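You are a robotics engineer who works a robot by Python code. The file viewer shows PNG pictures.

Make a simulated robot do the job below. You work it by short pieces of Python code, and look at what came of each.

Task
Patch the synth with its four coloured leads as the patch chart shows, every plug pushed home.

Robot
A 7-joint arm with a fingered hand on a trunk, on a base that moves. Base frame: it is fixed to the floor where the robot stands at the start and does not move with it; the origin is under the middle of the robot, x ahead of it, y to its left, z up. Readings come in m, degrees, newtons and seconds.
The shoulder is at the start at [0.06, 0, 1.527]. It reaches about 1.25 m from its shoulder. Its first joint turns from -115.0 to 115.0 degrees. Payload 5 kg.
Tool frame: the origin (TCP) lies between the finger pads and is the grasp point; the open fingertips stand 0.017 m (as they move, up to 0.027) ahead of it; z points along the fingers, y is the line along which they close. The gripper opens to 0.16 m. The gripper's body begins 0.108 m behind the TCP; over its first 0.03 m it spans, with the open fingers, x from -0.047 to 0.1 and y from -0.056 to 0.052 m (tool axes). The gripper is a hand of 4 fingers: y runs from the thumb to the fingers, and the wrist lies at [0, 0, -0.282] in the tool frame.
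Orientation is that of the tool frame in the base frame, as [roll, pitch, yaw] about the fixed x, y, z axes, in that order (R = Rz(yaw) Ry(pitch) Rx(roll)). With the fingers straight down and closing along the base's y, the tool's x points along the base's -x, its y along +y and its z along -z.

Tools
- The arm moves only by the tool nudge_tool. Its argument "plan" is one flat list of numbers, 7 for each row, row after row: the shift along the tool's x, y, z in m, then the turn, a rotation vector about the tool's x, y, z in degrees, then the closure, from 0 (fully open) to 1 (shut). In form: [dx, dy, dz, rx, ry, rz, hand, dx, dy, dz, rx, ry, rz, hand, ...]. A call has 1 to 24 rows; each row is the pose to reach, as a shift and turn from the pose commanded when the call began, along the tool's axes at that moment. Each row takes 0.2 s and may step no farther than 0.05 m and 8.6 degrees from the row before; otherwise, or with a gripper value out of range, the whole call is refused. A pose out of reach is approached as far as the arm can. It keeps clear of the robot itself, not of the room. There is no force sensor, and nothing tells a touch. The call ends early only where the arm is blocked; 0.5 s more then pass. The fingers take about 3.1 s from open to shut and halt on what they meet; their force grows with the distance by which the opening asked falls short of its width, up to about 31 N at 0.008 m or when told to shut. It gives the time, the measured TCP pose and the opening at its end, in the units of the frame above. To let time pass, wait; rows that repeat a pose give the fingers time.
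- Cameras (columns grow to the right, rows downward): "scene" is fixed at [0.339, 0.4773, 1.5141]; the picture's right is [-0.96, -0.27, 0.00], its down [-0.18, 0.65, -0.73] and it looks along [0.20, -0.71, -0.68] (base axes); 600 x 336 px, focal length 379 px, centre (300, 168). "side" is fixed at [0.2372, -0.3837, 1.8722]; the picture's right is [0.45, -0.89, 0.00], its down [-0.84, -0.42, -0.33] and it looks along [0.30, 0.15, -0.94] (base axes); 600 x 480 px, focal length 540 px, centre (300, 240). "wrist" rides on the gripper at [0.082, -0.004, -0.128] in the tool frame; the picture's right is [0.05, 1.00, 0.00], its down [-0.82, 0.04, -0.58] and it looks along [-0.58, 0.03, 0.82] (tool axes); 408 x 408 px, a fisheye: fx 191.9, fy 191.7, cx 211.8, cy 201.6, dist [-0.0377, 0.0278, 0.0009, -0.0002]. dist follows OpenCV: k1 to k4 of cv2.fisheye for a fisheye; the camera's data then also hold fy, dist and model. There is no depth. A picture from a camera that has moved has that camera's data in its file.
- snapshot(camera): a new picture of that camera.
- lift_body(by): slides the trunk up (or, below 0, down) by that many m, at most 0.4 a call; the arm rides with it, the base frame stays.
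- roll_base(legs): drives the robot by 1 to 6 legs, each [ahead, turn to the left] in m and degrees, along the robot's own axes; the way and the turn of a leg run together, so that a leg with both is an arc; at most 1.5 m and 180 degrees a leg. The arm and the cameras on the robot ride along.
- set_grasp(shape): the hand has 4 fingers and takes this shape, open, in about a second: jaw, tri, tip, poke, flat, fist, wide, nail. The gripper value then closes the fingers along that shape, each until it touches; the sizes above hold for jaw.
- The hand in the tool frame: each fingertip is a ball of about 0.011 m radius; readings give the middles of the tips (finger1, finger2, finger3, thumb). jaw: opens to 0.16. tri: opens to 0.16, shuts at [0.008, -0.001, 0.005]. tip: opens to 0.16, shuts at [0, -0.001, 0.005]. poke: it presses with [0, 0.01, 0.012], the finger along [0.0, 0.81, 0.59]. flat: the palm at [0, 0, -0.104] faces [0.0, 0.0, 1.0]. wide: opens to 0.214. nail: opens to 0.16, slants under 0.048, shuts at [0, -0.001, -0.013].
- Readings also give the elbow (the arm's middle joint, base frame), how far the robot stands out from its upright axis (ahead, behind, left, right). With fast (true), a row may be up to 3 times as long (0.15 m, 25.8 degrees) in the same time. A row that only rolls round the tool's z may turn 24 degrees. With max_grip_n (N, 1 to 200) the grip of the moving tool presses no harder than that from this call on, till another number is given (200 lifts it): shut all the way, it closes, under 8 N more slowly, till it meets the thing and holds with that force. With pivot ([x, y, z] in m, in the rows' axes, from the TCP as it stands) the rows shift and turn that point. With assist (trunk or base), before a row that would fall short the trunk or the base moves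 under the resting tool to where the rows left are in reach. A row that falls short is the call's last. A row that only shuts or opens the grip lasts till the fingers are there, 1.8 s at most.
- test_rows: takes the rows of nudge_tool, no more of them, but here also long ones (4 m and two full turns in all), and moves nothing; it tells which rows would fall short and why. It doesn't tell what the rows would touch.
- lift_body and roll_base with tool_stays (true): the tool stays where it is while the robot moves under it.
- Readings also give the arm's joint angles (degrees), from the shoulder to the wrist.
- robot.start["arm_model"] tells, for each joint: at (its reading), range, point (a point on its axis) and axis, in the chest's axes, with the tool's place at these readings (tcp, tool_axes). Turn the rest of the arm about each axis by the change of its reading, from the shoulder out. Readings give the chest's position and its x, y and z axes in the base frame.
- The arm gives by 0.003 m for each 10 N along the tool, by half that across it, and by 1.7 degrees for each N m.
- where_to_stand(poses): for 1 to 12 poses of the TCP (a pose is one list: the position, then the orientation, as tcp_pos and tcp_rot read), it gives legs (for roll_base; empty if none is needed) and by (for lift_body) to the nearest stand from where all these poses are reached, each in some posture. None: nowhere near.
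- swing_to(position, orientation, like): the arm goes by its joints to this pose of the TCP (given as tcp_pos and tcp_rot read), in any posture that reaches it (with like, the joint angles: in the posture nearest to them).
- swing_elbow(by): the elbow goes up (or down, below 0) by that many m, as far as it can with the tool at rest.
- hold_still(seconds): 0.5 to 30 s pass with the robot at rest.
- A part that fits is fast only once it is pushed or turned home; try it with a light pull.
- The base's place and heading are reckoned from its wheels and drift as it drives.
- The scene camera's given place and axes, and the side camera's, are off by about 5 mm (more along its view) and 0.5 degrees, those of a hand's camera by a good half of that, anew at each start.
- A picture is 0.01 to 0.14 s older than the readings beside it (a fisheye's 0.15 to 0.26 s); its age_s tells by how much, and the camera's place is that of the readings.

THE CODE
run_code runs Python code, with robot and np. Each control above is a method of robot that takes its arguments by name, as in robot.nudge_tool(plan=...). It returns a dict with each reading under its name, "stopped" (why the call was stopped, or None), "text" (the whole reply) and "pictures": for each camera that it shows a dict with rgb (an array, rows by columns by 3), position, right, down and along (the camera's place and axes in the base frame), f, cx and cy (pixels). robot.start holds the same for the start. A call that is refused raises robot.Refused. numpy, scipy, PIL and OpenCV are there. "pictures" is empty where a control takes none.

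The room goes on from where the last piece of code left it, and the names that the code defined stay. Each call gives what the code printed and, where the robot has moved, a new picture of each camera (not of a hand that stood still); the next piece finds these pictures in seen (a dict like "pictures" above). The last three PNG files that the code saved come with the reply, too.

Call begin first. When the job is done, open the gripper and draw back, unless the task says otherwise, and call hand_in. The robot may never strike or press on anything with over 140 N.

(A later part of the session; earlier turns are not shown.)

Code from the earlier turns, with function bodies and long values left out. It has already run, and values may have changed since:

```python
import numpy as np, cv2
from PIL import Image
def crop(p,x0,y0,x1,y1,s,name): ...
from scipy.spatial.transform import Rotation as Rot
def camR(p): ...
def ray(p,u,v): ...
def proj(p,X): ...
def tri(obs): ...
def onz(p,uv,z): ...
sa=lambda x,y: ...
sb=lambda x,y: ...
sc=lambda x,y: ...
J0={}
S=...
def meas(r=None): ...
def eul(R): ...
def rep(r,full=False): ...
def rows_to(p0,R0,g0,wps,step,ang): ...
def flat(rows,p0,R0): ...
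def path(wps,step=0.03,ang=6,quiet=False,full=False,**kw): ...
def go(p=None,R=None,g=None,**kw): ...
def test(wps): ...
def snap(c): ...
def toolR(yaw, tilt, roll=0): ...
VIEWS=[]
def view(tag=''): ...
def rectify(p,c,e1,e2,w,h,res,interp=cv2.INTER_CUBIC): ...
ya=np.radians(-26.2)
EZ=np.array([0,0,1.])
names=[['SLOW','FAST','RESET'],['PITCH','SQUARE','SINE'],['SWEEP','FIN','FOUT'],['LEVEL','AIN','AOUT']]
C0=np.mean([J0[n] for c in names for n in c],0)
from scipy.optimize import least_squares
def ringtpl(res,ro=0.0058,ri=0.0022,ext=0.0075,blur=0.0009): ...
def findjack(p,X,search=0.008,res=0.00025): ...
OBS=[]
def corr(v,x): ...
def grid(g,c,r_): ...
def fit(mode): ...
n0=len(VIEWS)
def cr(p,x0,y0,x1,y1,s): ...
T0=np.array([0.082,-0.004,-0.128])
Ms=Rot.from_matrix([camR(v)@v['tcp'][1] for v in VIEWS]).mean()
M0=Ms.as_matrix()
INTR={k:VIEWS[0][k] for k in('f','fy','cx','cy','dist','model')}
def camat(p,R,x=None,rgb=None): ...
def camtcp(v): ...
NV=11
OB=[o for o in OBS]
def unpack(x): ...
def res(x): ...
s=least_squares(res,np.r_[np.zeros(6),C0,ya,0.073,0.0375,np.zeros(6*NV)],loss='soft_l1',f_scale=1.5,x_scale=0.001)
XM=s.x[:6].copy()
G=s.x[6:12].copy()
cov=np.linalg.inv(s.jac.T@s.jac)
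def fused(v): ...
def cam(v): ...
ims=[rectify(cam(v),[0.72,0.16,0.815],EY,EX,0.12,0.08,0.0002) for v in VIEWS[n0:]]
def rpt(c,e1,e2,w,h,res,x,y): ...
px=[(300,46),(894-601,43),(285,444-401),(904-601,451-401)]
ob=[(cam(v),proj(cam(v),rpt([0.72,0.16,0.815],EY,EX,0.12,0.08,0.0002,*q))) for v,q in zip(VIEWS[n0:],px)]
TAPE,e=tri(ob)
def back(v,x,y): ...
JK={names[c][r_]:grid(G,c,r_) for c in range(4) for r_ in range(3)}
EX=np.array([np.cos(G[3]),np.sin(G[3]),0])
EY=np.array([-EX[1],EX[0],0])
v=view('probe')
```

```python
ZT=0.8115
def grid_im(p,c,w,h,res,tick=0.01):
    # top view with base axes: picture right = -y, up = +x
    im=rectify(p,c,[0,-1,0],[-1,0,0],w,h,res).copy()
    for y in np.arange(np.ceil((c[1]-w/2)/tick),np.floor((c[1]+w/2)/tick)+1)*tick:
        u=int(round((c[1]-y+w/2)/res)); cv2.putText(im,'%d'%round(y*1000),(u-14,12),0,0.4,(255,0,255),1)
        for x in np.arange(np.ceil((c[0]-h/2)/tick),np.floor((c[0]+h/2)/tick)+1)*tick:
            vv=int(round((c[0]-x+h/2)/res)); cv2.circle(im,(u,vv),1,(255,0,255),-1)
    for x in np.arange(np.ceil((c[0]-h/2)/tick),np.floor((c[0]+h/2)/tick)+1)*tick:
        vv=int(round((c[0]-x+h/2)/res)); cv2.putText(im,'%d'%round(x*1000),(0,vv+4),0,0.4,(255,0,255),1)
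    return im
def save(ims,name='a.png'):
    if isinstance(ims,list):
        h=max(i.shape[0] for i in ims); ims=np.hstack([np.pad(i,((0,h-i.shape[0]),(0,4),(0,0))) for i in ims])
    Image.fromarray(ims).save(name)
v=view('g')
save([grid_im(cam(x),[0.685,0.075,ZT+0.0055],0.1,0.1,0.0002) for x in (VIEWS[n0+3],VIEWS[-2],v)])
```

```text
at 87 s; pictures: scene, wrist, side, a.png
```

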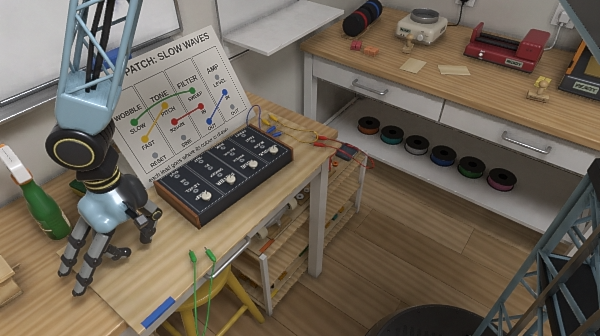

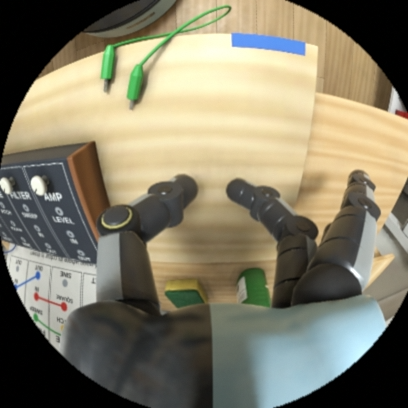

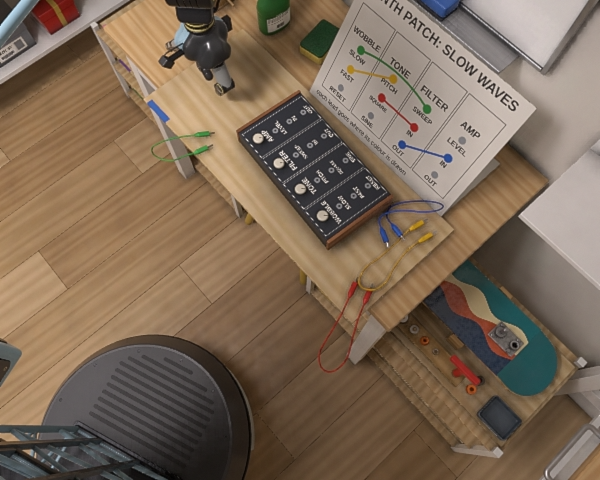

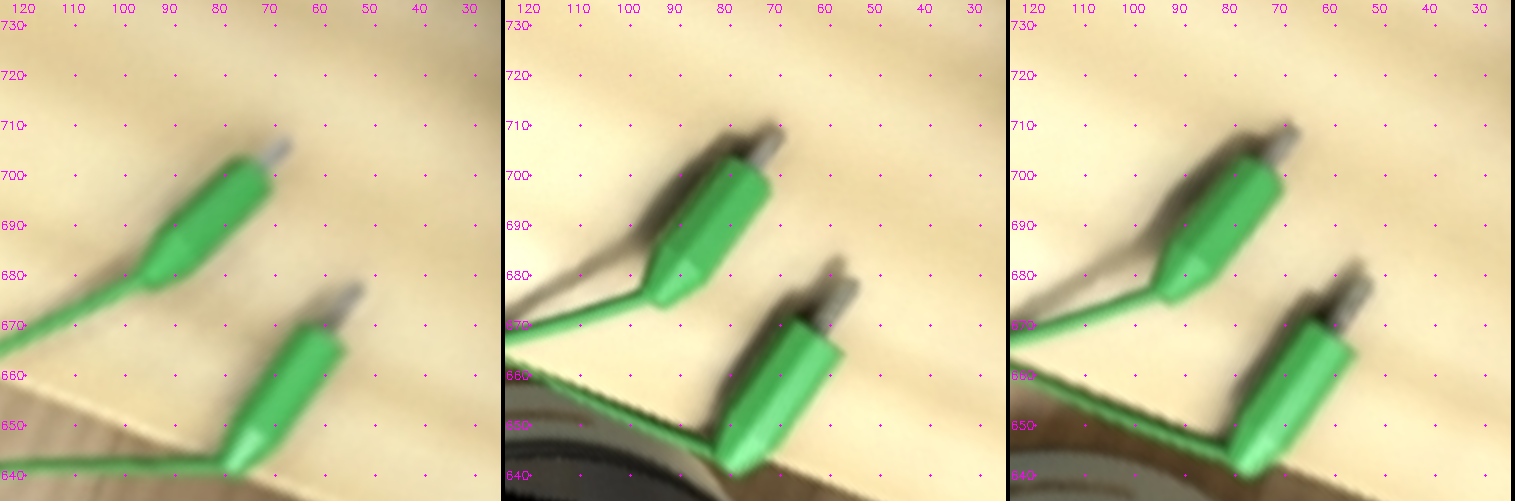

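```python
AM=robot.start['arm_model']; Q0=np.array(AM['at']); AP=np.array(AM['point']); AX=np.array(AM['axis']); AX/=np.linalg.norm(AX,axis=1)[:,None]; QR=np.array(AM['range'])
TA=np.array(AM['tool_axes']).T; u_,_,vt_=np.linalg.svd(TA); TA=u_@vt_
def fk(q,chest=None):
    chest=np.array(S['last']['chest position']) if chest is None else chest
    R=np.eye(3); t=np.zeros(3); pts=[]
    for i in range(7):
        pts.append(R@AP[i]+t+chest)
        Ri=Rot.from_rotvec(AX[i]*np.radians(q[i]-Q0[i])).as_matrix(); t=t+R@(AP[i]-Ri@AP[i]); R=R@Ri
    return R@np.array(AM['tcp'])+t+chest,R@TA,np.array(pts)
def ik(p,R,q0,w=0.0005):
    def f(q):
        a,b,_=fk(q); return np.r_[(a-p)*10,Rot.from_matrix(b@R.T).as_rotvec(),(q-q0)*w*0.02]
    s=least_squares(f,np.clip(q0,QR[:,0]+1,QR[:,1]-1),bounds=(QR[:,0],QR[:,1])); return s.x,np.linalg.norm(s.fun[:6])
def qnow(): return np.array(S['last']['joint angles'],float)
print(qnow(),fk(qnow())[0],S['p'])
w=[([0.72,0.08,0.93],toolR(-26,0))]+[([0.70,0.08,0.93],toolR(y,0)) for y in(-90,-150,-218)]+[([0.69,0.083,0.83],toolR(-218,0))]
test(w)
w=[([0.72,0.08,0.93],toolR(-26,0))]+[([0.70,0.08,0.93],toolR(y,0)) for y in(40,100,142)]+[([0.69,0.083,0.83],toolR(142,0))]
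test(w)
for tl in(0,-20,-45):
  for q5,q6,q7 in[(-30,20,150),(-30,20,-160),(150,-20,0),(-150,-20,0)]:
    q=qnow(); q[4:]=q5,q6,q7; print(tl,*ik(np.array([0.69,0.083,0.83]),toolR(142,tl),q))
```

```text
[ -2.7  85.8   9.8  68.1 -21.4  27.6 -41.7] [0.7989 0.1115 0.86  ] [0.8  0.11 0.86]
every row is in reach
fingertips at the last pose, as now bent (base frame): [[0.636, -0.033, 0.846], [0.676, 0.066, 0.825], [0.59, 0.004, 0.846], [0.704, 0.102, 0.827]]
every row is in reach
fingertips at the last pose, as now bent (base frame): [[0.636, -0.033, 0.846], [0.676, 0.066, 0.825], [0.59, 0.004, 0.846], [0.704, 0.102, 0.827]]
0 [ -3.2645  83.1906   5.5045  85.4892 -25.8679  12.566  157.2449] 2.2043805611549347e-07
0 [   9.3275   86.2433   21.731    85.4869  -69.4717   23.2114 -172.    ] 1.6525623062804811e-06
0 [ -0.4379  83.5514   9.1154  85.4913 140.2794 -14.233  -11.6859] 1.4423381013506273e-07
0 [ -10.1547   83.0558   -3.2633   85.4903 -164.      -11.9103  -57.9139] 4.68692031494327e-07
-20 [-31.5471  86.1883 -19.3563  93.2523  -5.6768  -6.5575 165.1367] 7.382608836096959e-07
-20 [ -34.3717   87.2695  -22.6009   93.2515  -28.2236   -7.5286 -169.2894] 8.229076865621049e-07
-20 [-33.1784  86.7899 -21.2249  93.2538 160.519    6.9593   0.6807] 7.71510107561382e-07
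-20 [ -29.0468   85.3817  -16.4933   93.2527 -163.9999    6.8086  -39.1654] 3.8741411873271024e-07
-45 [-63.4409 105.5132 -40.7874  93.1033  26.9629  -6.9744 171.9994] 1.2308918684263581e-06
-45 [ -18.1745   90.4481    5.5493   93.1025 -123.5991   51.5704  -90.1465] 1.737076409572321e-06
-45 [-14.7363  90.8898   9.0548  93.1042  54.713  -54.655   87.2143] 1.8156187674530108e-06
-45 [ -63.0706  105.2073  -40.4012   93.102  -149.9144    7.2075  -11.5937] 6.85280996104497e-07
at 87 s; pictures: scene, wrist, side
```

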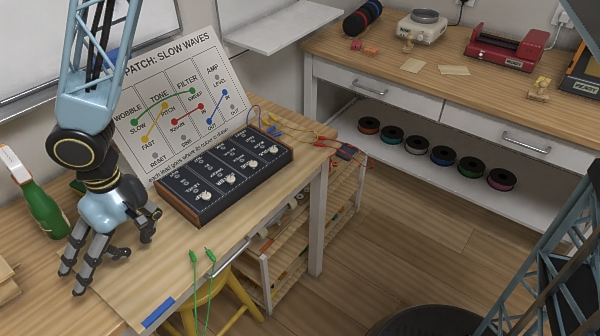

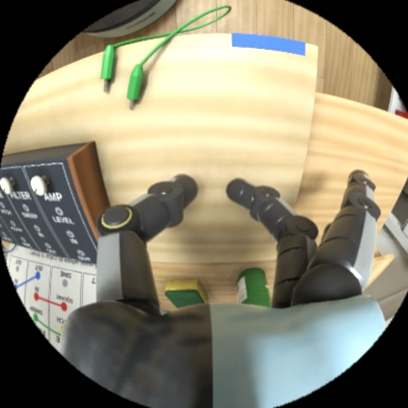

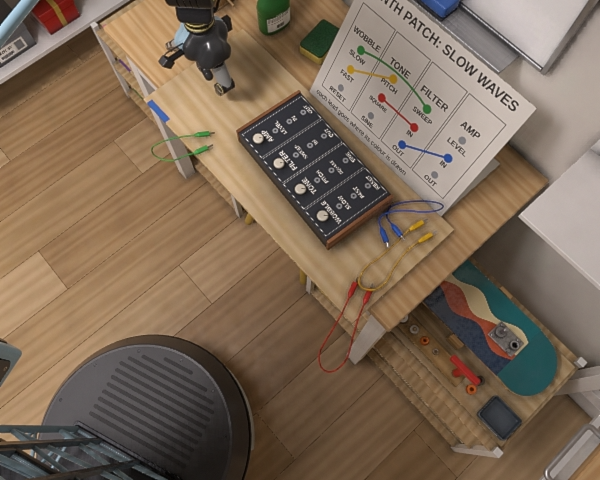

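```python
path([([0.76,0.09,0.93],toolR(-26,0),0.9)]+[([0.70,0.08,0.93],toolR(y,0),None) for y in(-90,-150,-218)]+[([0.691,0.083,0.865],toolR(-218,0),None)],ang=8,full=True)
v=view('g1 hover')
X,e=tri([(cam(x),proj(cam(x),np.array(q)/1000)) for x,q in((VIEWS[n0+3],[679,95,817]),(VIEWS[-2],[675.5,94,817]))]); print(X,e)
save([grid_im(cam(v),[0.685,0.075,ZT+0.0055],0.1,0.1,0.0002),cr(v,130,110,300,260,4)])
```

```text
t 94.0 stop None p [0.6921 0.0846 0.8652] rot [-179.8, 0.2, -38.2] w 0.0154 dp_mm [1.1 1.6 0.2] dR [ 0.28  0.03 -0.2 ]
  tips [[0.0302, 0.1243, -0.0156], [0.0005, 0.0172, 0.0066], [-0.0305, 0.1252, -0.0146], [-0.0001, -0.0202, 0.0036]] 
  q [-21.6, 80.8, -17.9, 89.1, 60.5, 20.7, 87.9] elbow [0.53, 0.1697, 1.5699] chest [-0.0006, 0.0013, 1.5306] base [-0.0044, 0.0011, 0.0]
[0.6775 0.0962 0.8245] [0.06334742470392409, 0.07636926243381274]
at 94 s; pictures: scene, wrist, side, a.png
```

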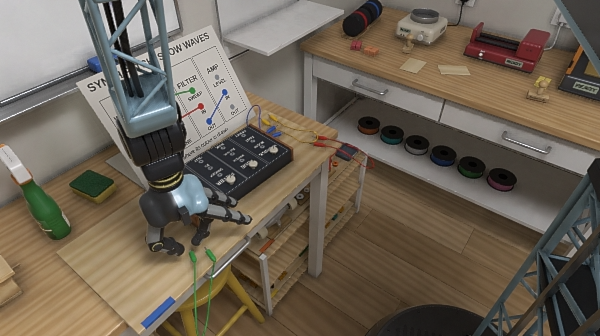

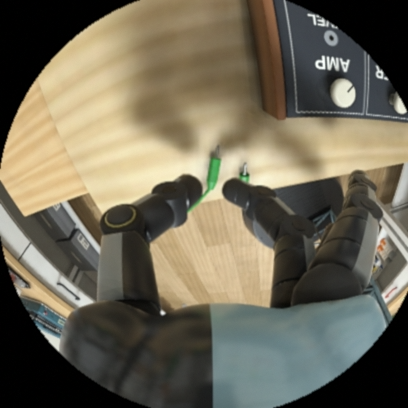

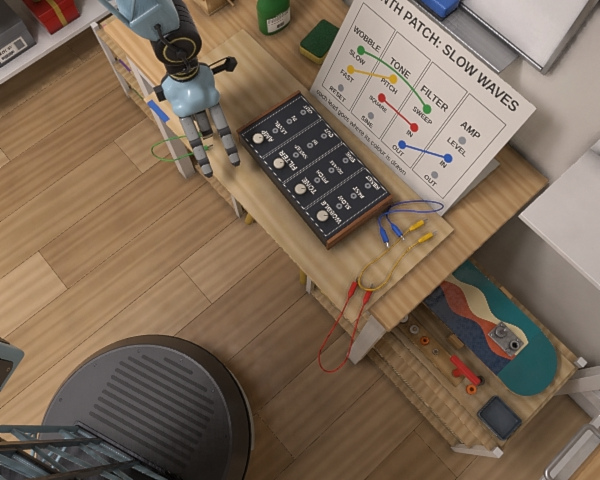

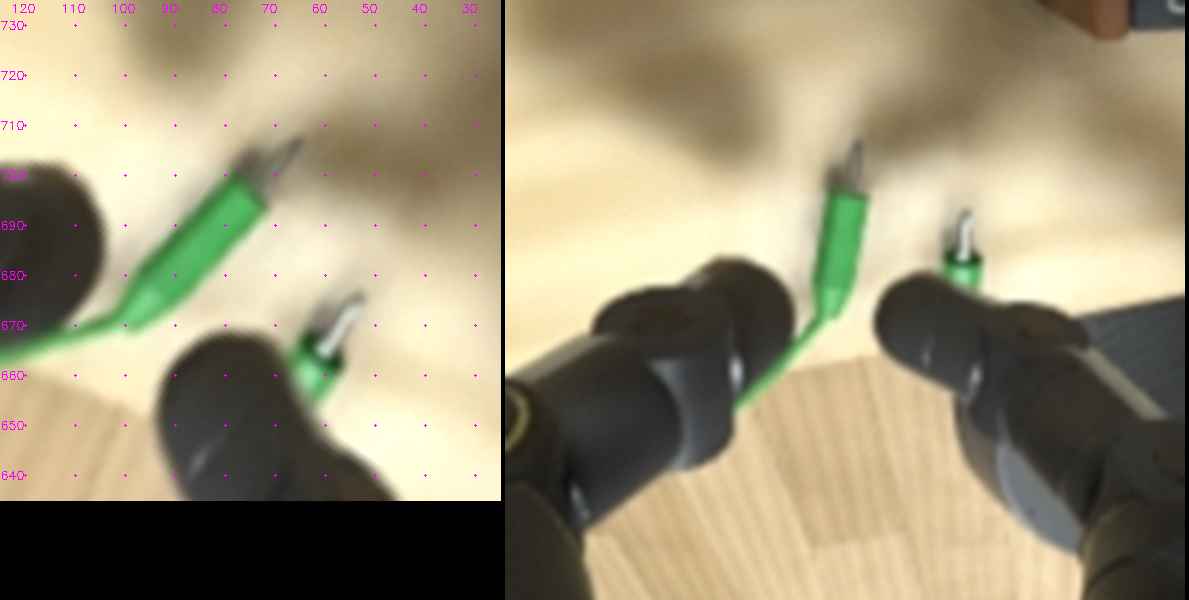

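```python
Rg=toolR(-223,0)
pg=np.array([0.691,0.082,0.829])+Rg[:,1]*0.0
go(pg+[0,0,0.012],Rg,quiet=True); v1=view()
go(pg,step=0.004,full=True); v2=view()
r=go(g=1.0,max_grip_n=5,quiet=True); r=robot.hold_still(seconds=1.0); rep(r,True); v3=view()
save([cr(x,150,120,290,260,3.5) for x in(v1,v2,v3)])
```

```text
t 96.7 stop None p [0.6917 0.0824 0.8284] rot [-179.8, 0.2, -42.6] w 0.0154 dp_mm [ 0.7  0.4 -0.6] dR [0.28 0.01 0.4 ]
  tips [[0.0302, 0.1243, -0.0156], [0.0005, 0.0172, 0.0066], [-0.0305, 0.1252, -0.0146], [-0.0001, -0.0202, 0.0036]] 
  q [-21.2, 84.6, -17.7, 85.9, 62.3, 20.2, 91.4] elbow [0.532, 0.1689, 1.5362] chest [-0.0004, 0.0013, 1.5305] base [-0.0044, 0.0011, 0.0]
t 99.5 stop None p [0.6918 0.0826 0.8286] rot [-179.8, 0.2, -42.6] w 0.0046 dp_mm [ 0.8  0.6 -0.4] dR [0.28 0.01 0.4 ]
  tips [[0.0298, 0.1048, 0.0002], [-0.0002, 0.0129, 0.0059], [-0.0296, 0.1005, 0.0019], [0.0005, -0.0152, 0.0036]] 
  q [-21.1, 84.6, -17.6, 85.9, 62.3, 20.2, 91.4] elbow [0.5322, 0.1689, 1.5385] chest [-0.0004, 0.0014, 1.5305] base [-0.0044, 0.0011, 0.0]
at 100 s; pictures: scene, wrist, side, a.png
```

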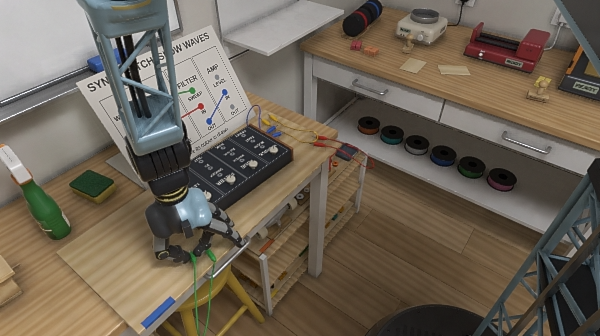

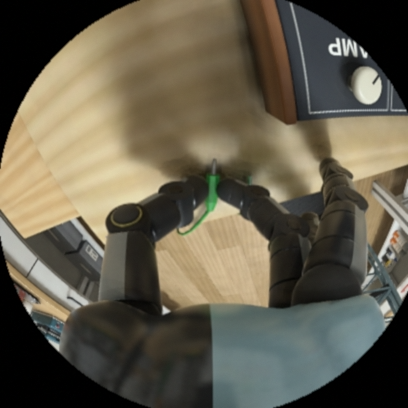

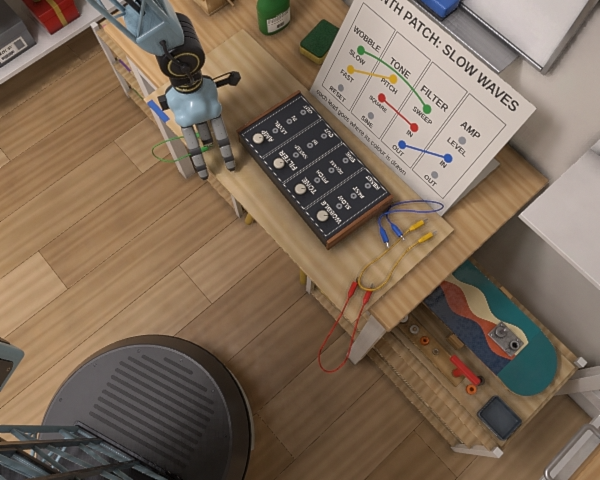

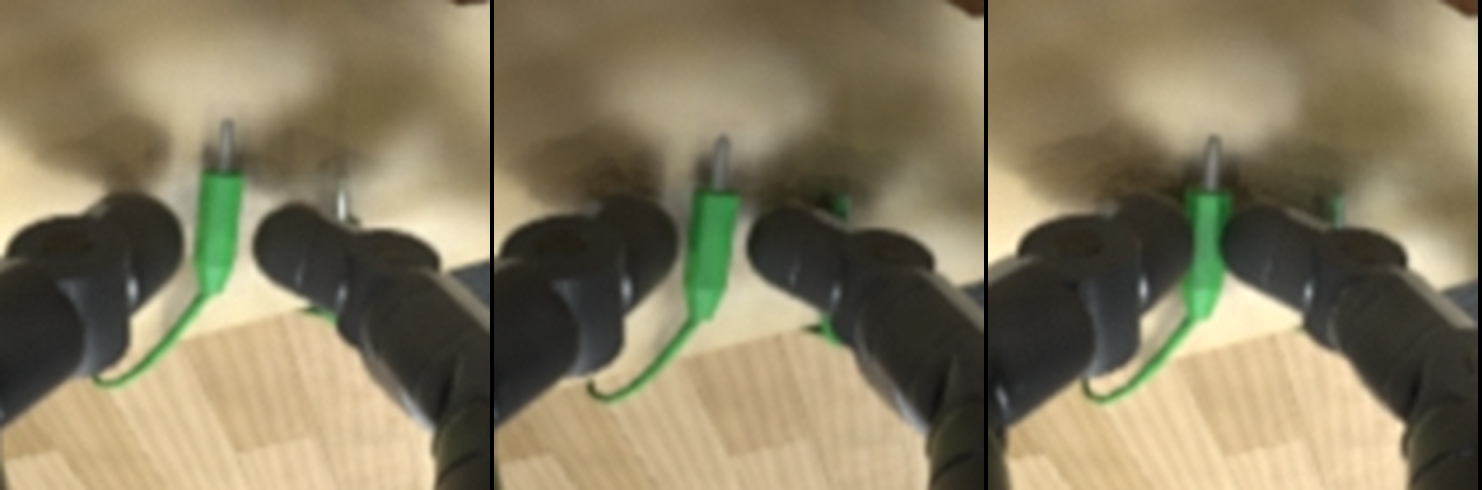

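```python
go(pg+[0.006,0,0.012],step=0.004); v1=view()
go([0.72,0.10,0.87],step=0.008); v2=view()
go([0.78,0.12,0.88],step=0.01,full=True); v3=view()
save([cr(x,130,100,310,280,2.8) for x in(v1,v2,v3)])
```

```text
t 101.2 stop None p [0.6968 0.0831 0.8416] rot [-179.8, 0.2, -42.6] w 0.0046 dp_mm [-0.2  1.1  0.6] dR [0.28 0.01 0.4 ]
t 103.4 stop None p [0.7189 0.1    0.8714] rot [-179.8, 0.2, -42.6] w 0.0046 dp_mm [-1.1  0.   1.4] dR [0.28 0.01 0.4 ]
t 105.8 stop None p [0.7814 0.1215 0.883 ] rot [-179.9, 0.3, -42.6] w 0.0046 dp_mm [1.4 1.5 3. ] dR [0.28 0.15 0.4 ]
  tips [[0.0301, 0.1009, 0.002], [-0.0002, 0.0129, 0.0059], [-0.0296, 0.1005, 0.0019], [0.0005, -0.0152, 0.0036]] 
  q [-27.5, 85.3, -28.4, 74.7, 57.0, 34.6, 105.9] elbow [0.5141, 0.2123, 1.5304] chest [0.0005, 0.0004, 1.5272] base [-0.0044, 0.0011, 0.0]
at 106 s; pictures: scene, wrist, side, a.png
```

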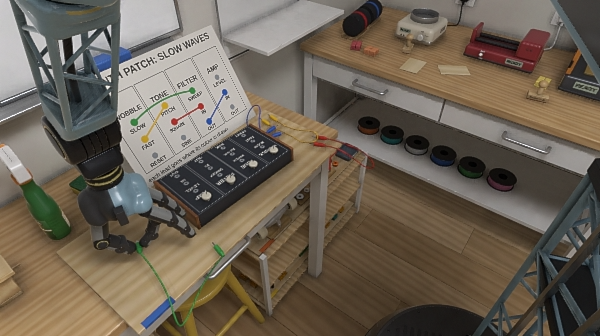

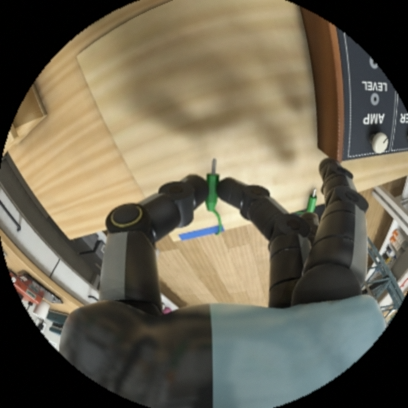

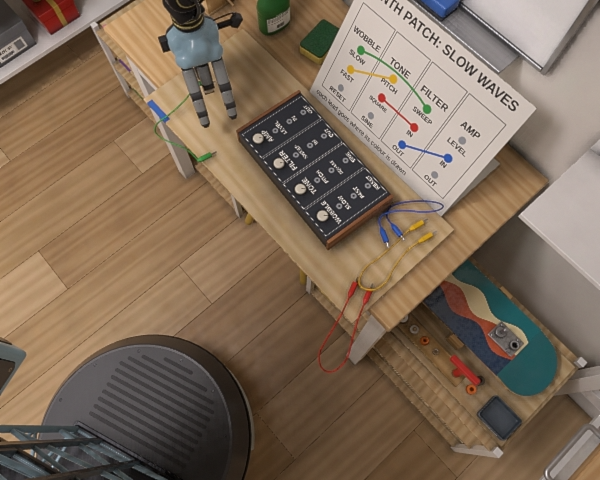

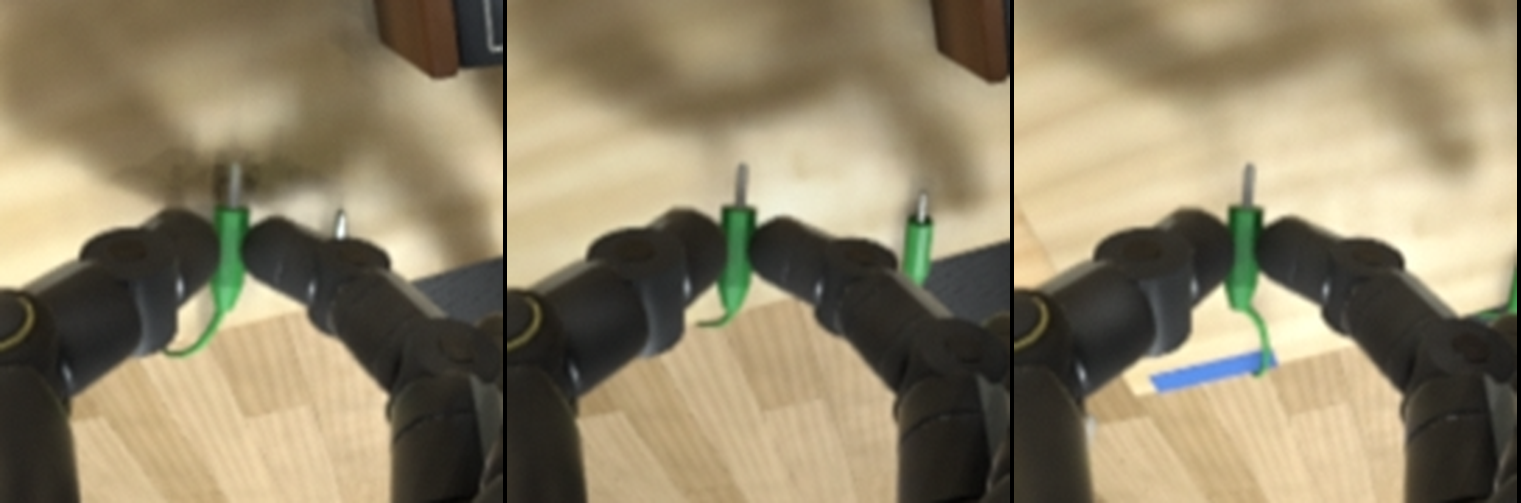

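```python
ims=[cr(v3,175,140,255,230,4)]
s0=seen['scene']
for f,g in[(12,1.0),(31,1.0),(31,0.995),(31,0.98)]:
    r=go(g=g,max_grip_n=f,quiet=True); r=robot.hold_still(seconds=1.0); print(f,g,r['gripper_width'],r['fingertips']); v=view(); ims.append(cr(v,175,140,255,230,4))
    if r['gripper_width']<0.001: break
save(ims)
save([cr(s0,100,200,250,336,5),cr(snap('scene'),100,200,250,336,5)],'b.png')
```

```text
12 1.0 0.0 [[0.0302, 0.1168, -0.0077], [-0.0002, 0.007, 0.0059], [-0.0302, 0.116, -0.0083], [-0.0004, -0.0118, 0.0043]]
at 109 s; pictures: scene, wrist, side, a.png, b.png
```

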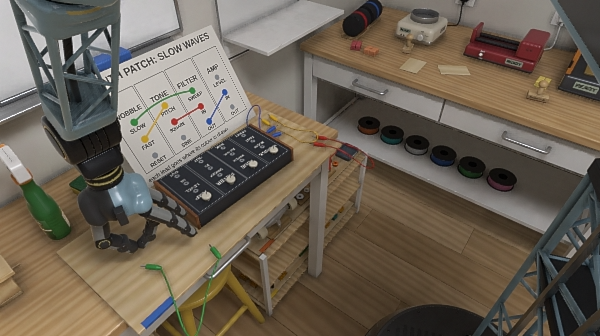

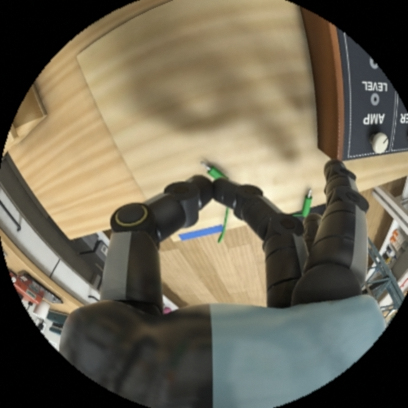

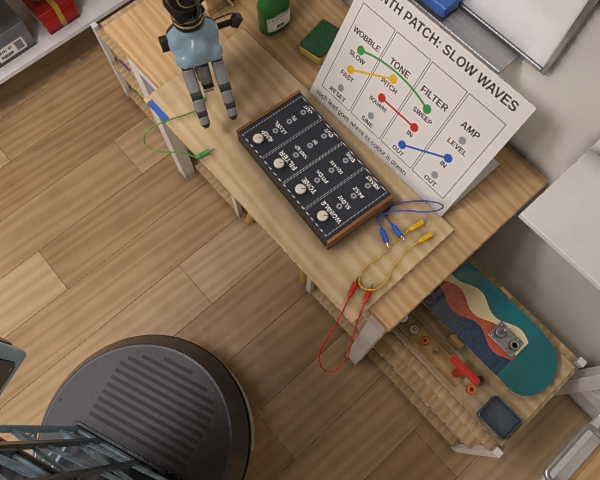

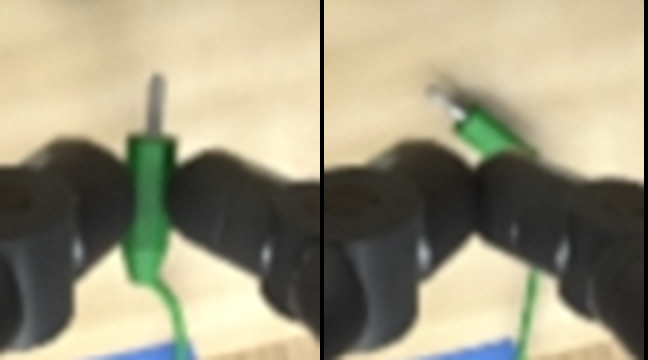

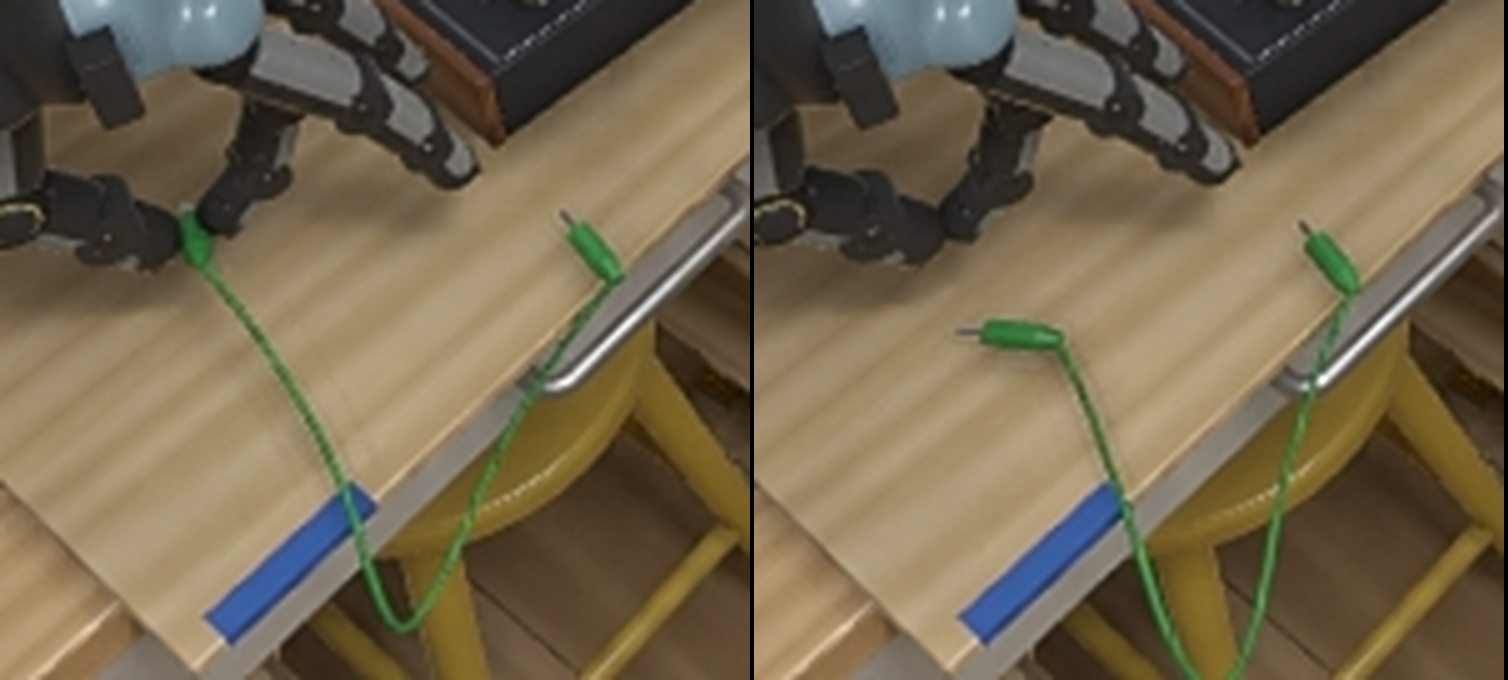

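```python
r=robot.set_grasp(shape='nail'); S['g']=0
go([0.66,0.07,0.885],toolR(-214,0),0.85,max_grip_n=5,full=True)
v=view('g2')
save([grid_im(cam(v),[0.655,0.065,ZT+0.005],0.08,0.08,0.00015),grid_im(cam(v),[0.745,0.135,ZT+0.005],0.08,0.08,0.00015)])
```

```text
t 113.9 stop None p [0.6607 0.0708 0.8881] rot [-180.0, -0.1, -33.8] w 0.0868 dp_mm [0.7 0.8 3.1] dR [-0.06 -0.08  0.2 ]
  tips [[0.0301, 0.1254, -0.0143], [0.0002, 0.0468, 0.0047], [-0.0293, 0.1252, -0.0154], [0.0, -0.0621, 0.0033]] 
  q [-18.2, 75.8, -13.8, 97.0, 61.3, 15.2, 78.2] elbow [0.5335, 0.1418, 1.6116] chest [0.0006, 0.0017, 1.5281] base [-0.0044, 0.0011, 0.0]
at 114 s; pictures: scene, wrist, side, a.png
```

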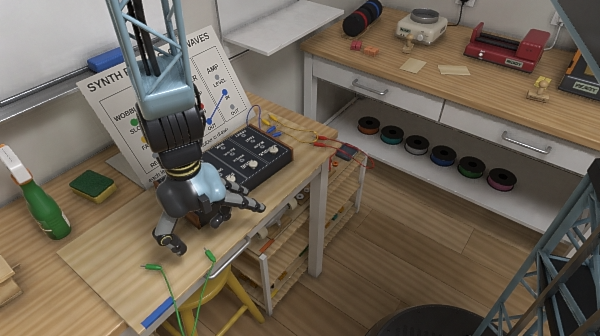

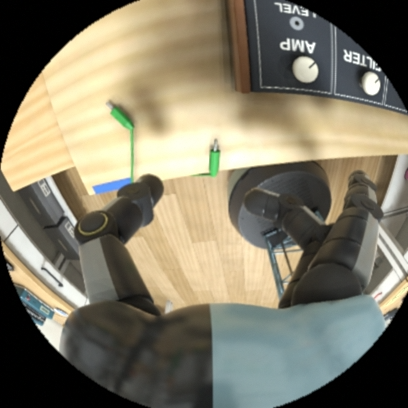

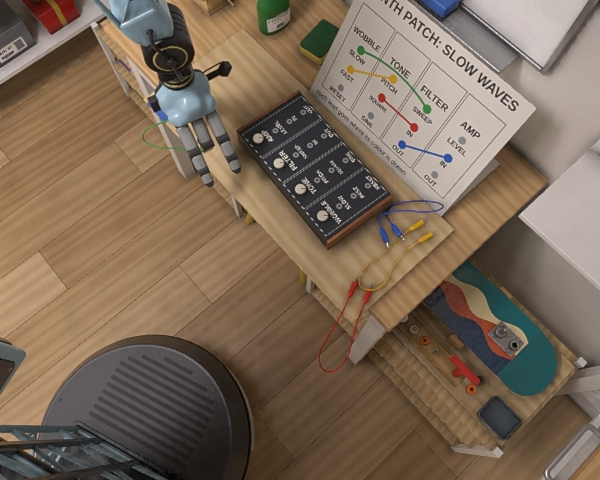

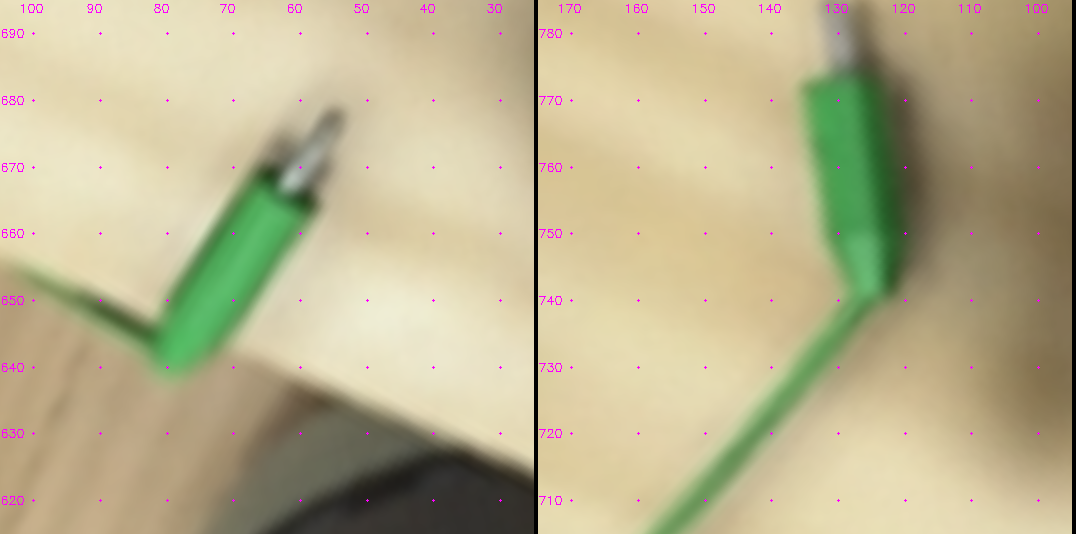

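```python
Rg=toolR(-213,0); pg=np.array([0.657,0.0675,ZT])+Rg[:,1]*0.001
r=go(g=0.87,quiet=True); r=robot.hold_still(seconds=1.0); print(r['gripper_width'],r['fingertips'])
go(pg+[0,0,0.02],Rg,step=0.015,quiet=True); v1=view()
for dz in[0.006,0.003,0.001,-0.001,-0.002]:
    r=go(pg+[0,0,dz],step=0.005,quiet=True); print(dz,np.array(r['tcp_pos'])-S['p'],r['tcp_rot'],r['gripper_width'],r['fingertips'])
v2=view()
save([cr(x,150,130,290,260,4) for x in(v1,v2)])
```

```text
0.0207 [[0.0294, 0.1228, -0.0131], [-0.0003, 0.0204, -0.0124], [-0.0295, 0.1219, -0.0139], [0.0008, -0.0238, -0.0141]]
0.006 [ 0.0002 -0.0003  0.0012] [179.8, 0.1, -32.9] 0.0207 [[0.0298, 0.1218, -0.0129], [-0.0003, 0.0204, -0.0124], [-0.0295, 0.1219, -0.0139], [0.0008, -0.0238, -0.0141]]
0.003 [0.0003 0.0008 0.0015] [179.8, 0.1, -32.9] 0.0207 [[0.0298, 0.1218, -0.0129], [-0.0003, 0.0204, -0.0124], [-0.0295, 0.1219, -0.0139], [0.0008, -0.0238, -0.0141]]
0.001 [0.0001 0.0007 0.0016] [179.8, 0.1, -32.9] 0.0207 [[0.0298, 0.1218, -0.0129], [-0.0003, 0.0204, -0.0124], [-0.0295, 0.1219, -0.0139], [0.0008, -0.0238, -0.0141]]
-0.001 [-0.0001  0.0003 -0.0006] [179.8, 0.2, -32.9] 0.0207 [[0.0298, 0.1218, -0.0129], [-0.0003, 0.0204, -0.0124], [-0.0295, 0.1219, -0.0139], [0.0008, -0.0238, -0.0141]]
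-0.002 [0.0001 0.0003 0.0007] [179.8, 0.1, -32.9] 0.0207 [[0.0298, 0.1218, -0.0129], [-0.0003, 0.0204, -0.0124], [-0.0295, 0.1219, -0.0139], [0.0008, -0.0238, -0.0141]]
at 122 s; pictures: scene, wrist, side, a.png
```

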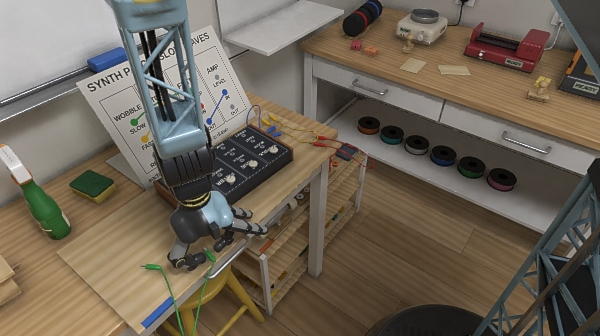

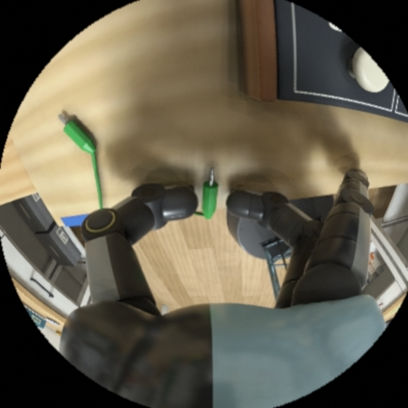

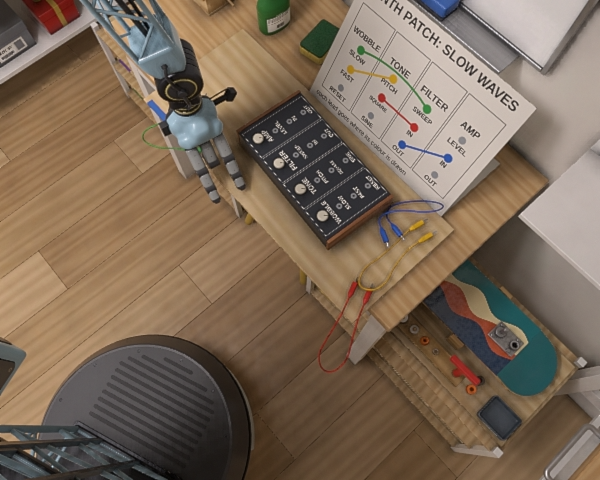

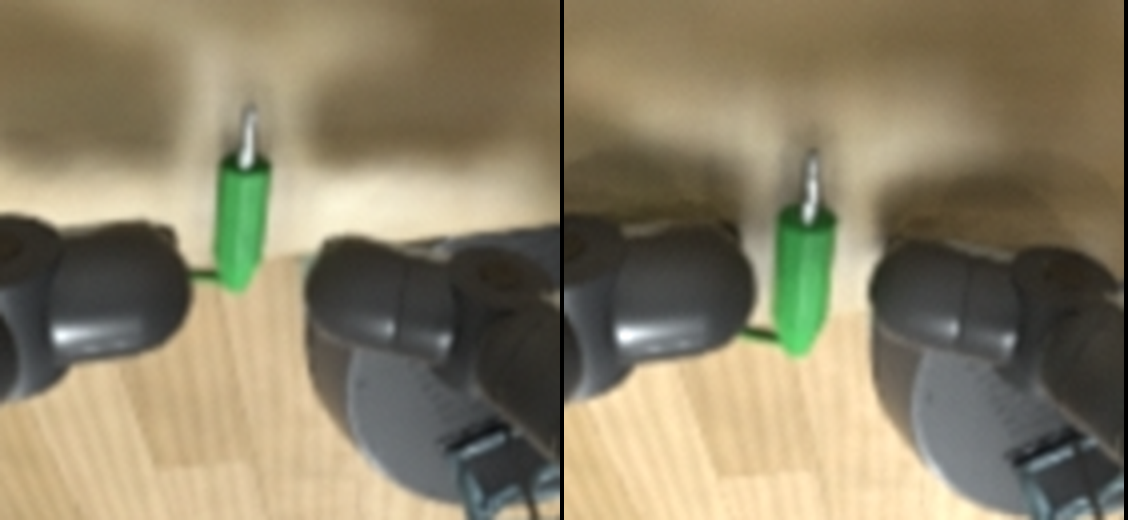

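```python
go(pg+[0,0,-0.0015]-Rg[:,1]*0.001,quiet=True)
r=go(g=1.0,max_grip_n=5,quiet=True); r=robot.hold_still(seconds=1.0); rep(r,True); v1=view()
go(S['p']+[0.003,0,0.012],step=0.006,full=True); v2=view()
save([cr(x,150,130,290,260,4) for x in(v1,v2)])
```

```text
t 125.4 stop None p [0.6559 0.0681 0.8121] rot [179.3, 0.1, -33.0] w 0.0032 dp_mm [-1.1  0.6  2.1] dR [-0.53  0.47  0.  ]
  tips [[0.0295, 0.1108, -0.0046], [-0.0001, 0.0107, -0.0112], [-0.0298, 0.1075, -0.0016], [0.0002, -0.0162, -0.0142]] 
  q [-17.3, 84.1, -12.6, 89.8, 61.4, 13.8, 78.2] elbow [0.5439, 0.1411, 1.537] chest [0.0007, 0.0001, 1.5275] base [-0.0044, 0.0011, 0.0]
t 126.9 stop None p [0.659  0.0671 0.8221] rot [-180.0, 0.1, -33.1] w 0.0032 dp_mm [-1.  -0.4  0.1] dR [ 0.05  0.08 -0.1 ]
  tips [[0.0298, 0.101, 0.002], [-0.0001, 0.0107, -0.0112], [-0.0298, 0.1082, -0.0023], [0.0002, -0.0162, -0.0142]] 
  q [-16.3, 82.8, -11.8, 90.7, 61.3, 13.5, 77.1] elbow [0.5431, 0.1347, 1.5481] chest [0.0009, 0.0001, 1.5275] base [-0.0044, 0.0011, 0.0]
at 127 s; pictures: scene, wrist, side, a.png
```

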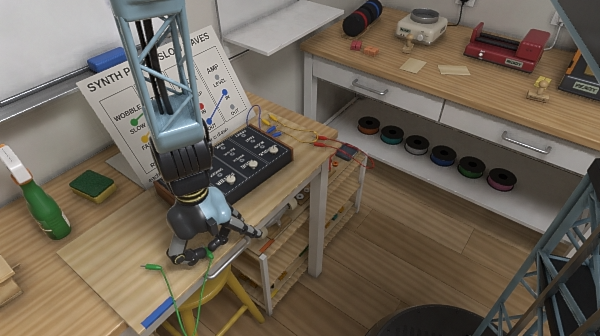

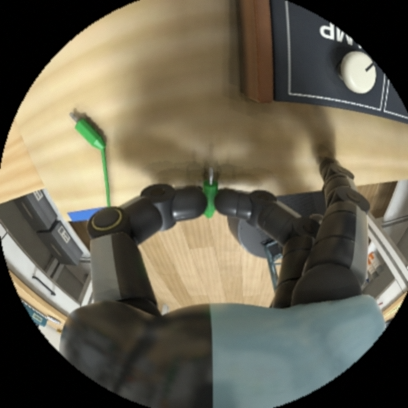

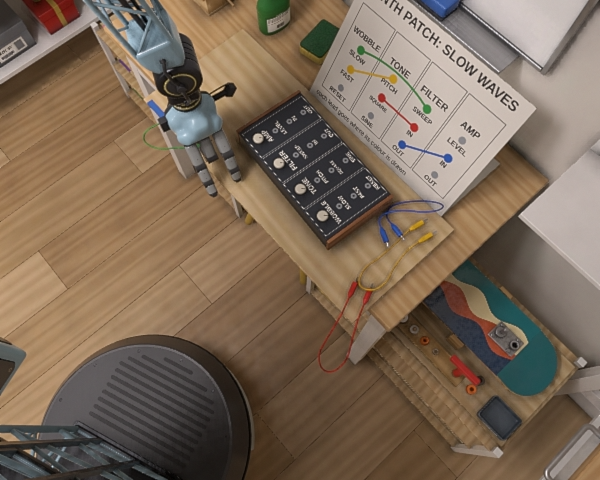

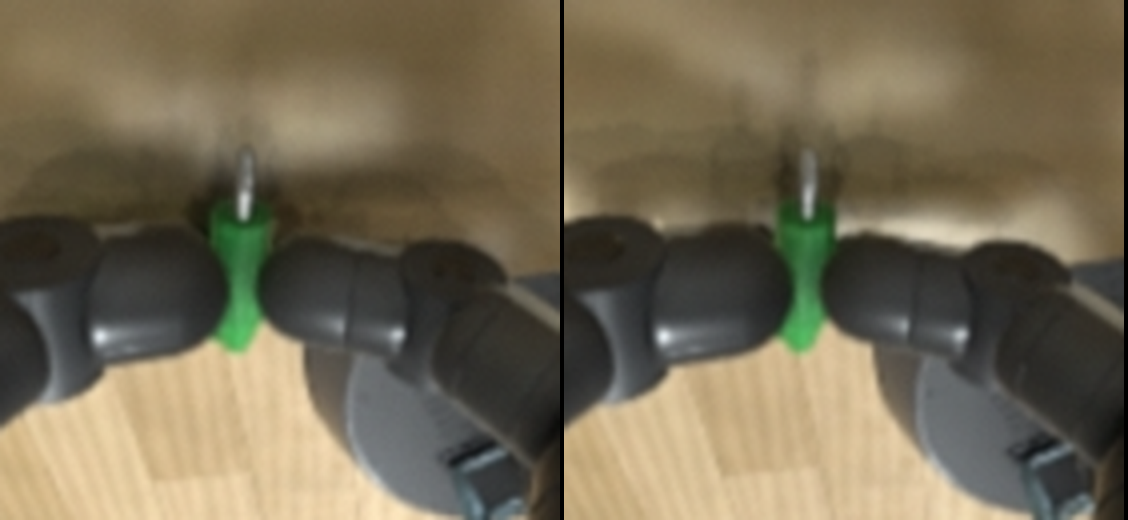

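```python
YS=np.degrees(G[3])
def sp(u,w,z): return EX*u+EY*w+EZ*z
def uw(p): return np.array([np.dot(p,EX),np.dot(p,EY),p[2]])
print({k:np.round(uw(JK[k]),4) for k in('SLOW','AOUT')})
pt=sp(0.60,0.375,ZT)
w=[(S['p']+[0,0,0.015],S['R']),(sp(0.58,0.36,ZT+0.03),toolR(-255,0)),(pt+[0,0,0.025],toolR(YS-270,0)),(pt,toolR(YS-270,0))]
test(w)
path([(p,R,None) for p,R in w[:3]],step=0.008,ang=5,full=True); v1=view()
go(pt+[0,0,0.0005],step=0.006,full=True); v2=view()
save([cr(x,150,130,290,260,4) for x in(v1,v2)])
```

```text
{'SLOW': array([0.7039, 0.0515, 0.8556]), 'AOUT': array([0.7793, 0.272 , 0.8556])}
every row is in reach
fingertips at the last pose, as now bent (base frame): [[0.6, 0.09, 0.811], [0.694, 0.077, 0.823], [0.62, 0.147, 0.814], [0.718, 0.065, 0.826]]
t 131.9 stop None p [0.7035 0.0732 0.8391] rot [-179.9, 0.0, -116.3] w 0.0032 dp_mm [-0.4  1.5  2.6] dR [-0.04 -0.09 -0.11]
  tips [[0.0294, 0.0998, 0.0023], [-0.0003, 0.011, -0.0122], [-0.0298, 0.1082, -0.0023], [0.0002, -0.0176, -0.0128]] 
  q [-28.2, 86.9, -28.7, 85.5, 75.5, 29.7, 159.3] elbow [0.5132, 0.2159, 1.5139] chest [0.0008, -0.001, 1.5251] base [-0.0044, 0.0011, 0.0]
t 133.7 stop None p [0.7047 0.0722 0.8106] rot [179.9, 0.1, -116.0] w 0.0032 dp_mm [ 0.8  0.5 -1.4] dR [0.13 0.05 0.19]
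  tips [[0.0294, 0.0998, 0.0023], [-0.0003, 0.011, -0.0122], [-0.0298, 0.1082, -0.0023], [0.0002, -0.0176, -0.0128]] 
  q [-28.0, 91.1, -29.1, 81.3, 76.8, 29.9, 159.9] elbow [0.5094, 0.2174, 1.4886] chest [0.0021, 0.0002, 1.5359] base [-0.0044, 0.0011, 0.0]
at 134 s; pictures: scene, wrist, side, a.png
```

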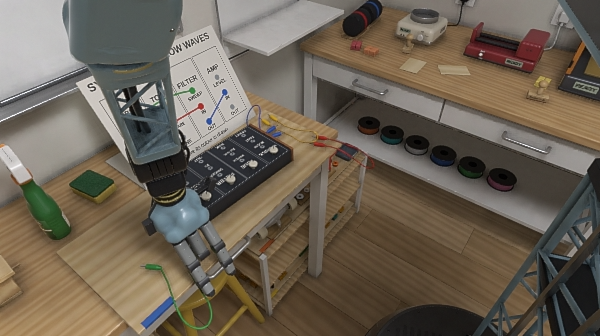

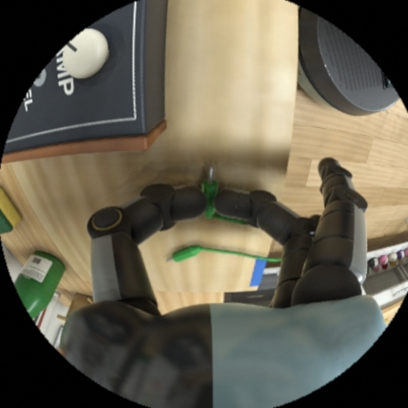

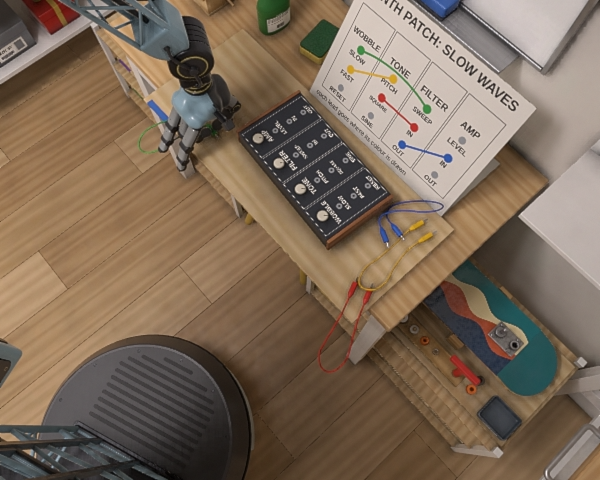

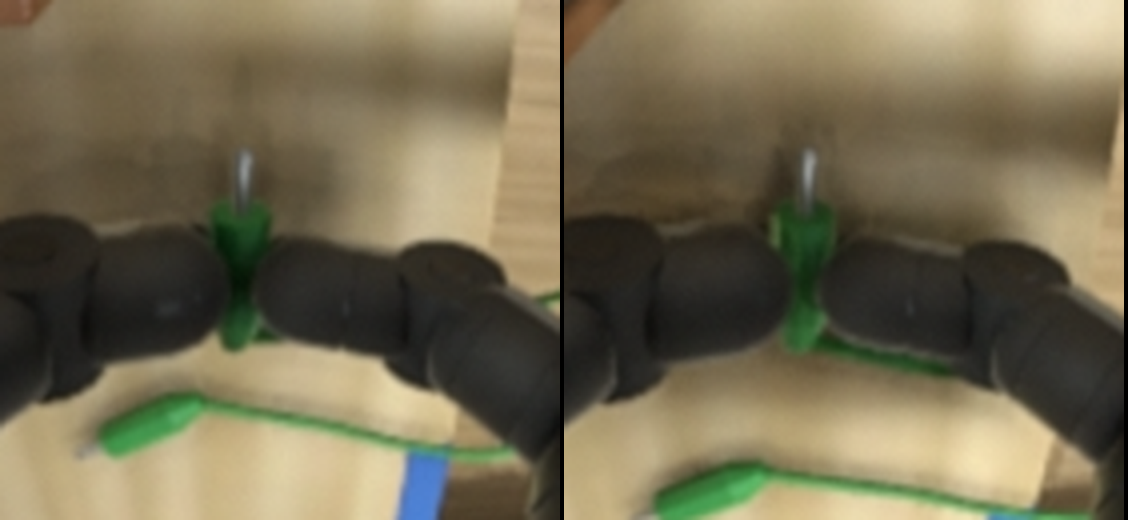

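```python
ims=[]
for g in[0.99,0.97,0.93,0.88]:
    r=go(g=g,quiet=True); r=robot.hold_still(seconds=1.0); print(g,r['gripper_width'],r['fingertips']); v=view(); ims.append(cr(v,165,150,265,240,3.5))
go(S['p']+[0,0,0.05],step=0.01); v=view()
save(ims); save([grid_im(cam(v),[0.72,0.10,ZT+0.005],0.14,0.14,0.0002)],'b.png')
```

```text
0.99 0.0032 [[0.0294, 0.0998, 0.0023], [-0.0003, 0.011, -0.0122], [-0.0298, 0.1082, -0.0023], [0.0002, -0.0176, -0.0128]]
0.97 0.0048 [[0.0299, 0.1196, -0.0128], [0.0004, 0.0126, -0.0109], [-0.0306, 0.1148, -0.0063], [-0.0002, -0.0144, -0.0135]]
0.93 0.0109 [[0.0302, 0.124, -0.0151], [-0.0002, 0.0166, -0.0113], [-0.0295, 0.1253, -0.0159], [0.0, -0.0189, -0.0143]]
0.88 0.0174 [[0.0302, 0.124, -0.0151], [0.0001, 0.0193, -0.0109], [-0.0295, 0.1253, -0.0159], [-0.0004, -0.0215, -0.0142]]
t 144.4 stop None p [0.7039 0.0724 0.8649] rot [-179.9, 0.0, -116.2] w 0.0174 dp_mm [-0.   0.7  2.9] dR [-0.04 -0.09 -0.01]
at 145 s; pictures: scene, wrist, side, a.png, b.png
```

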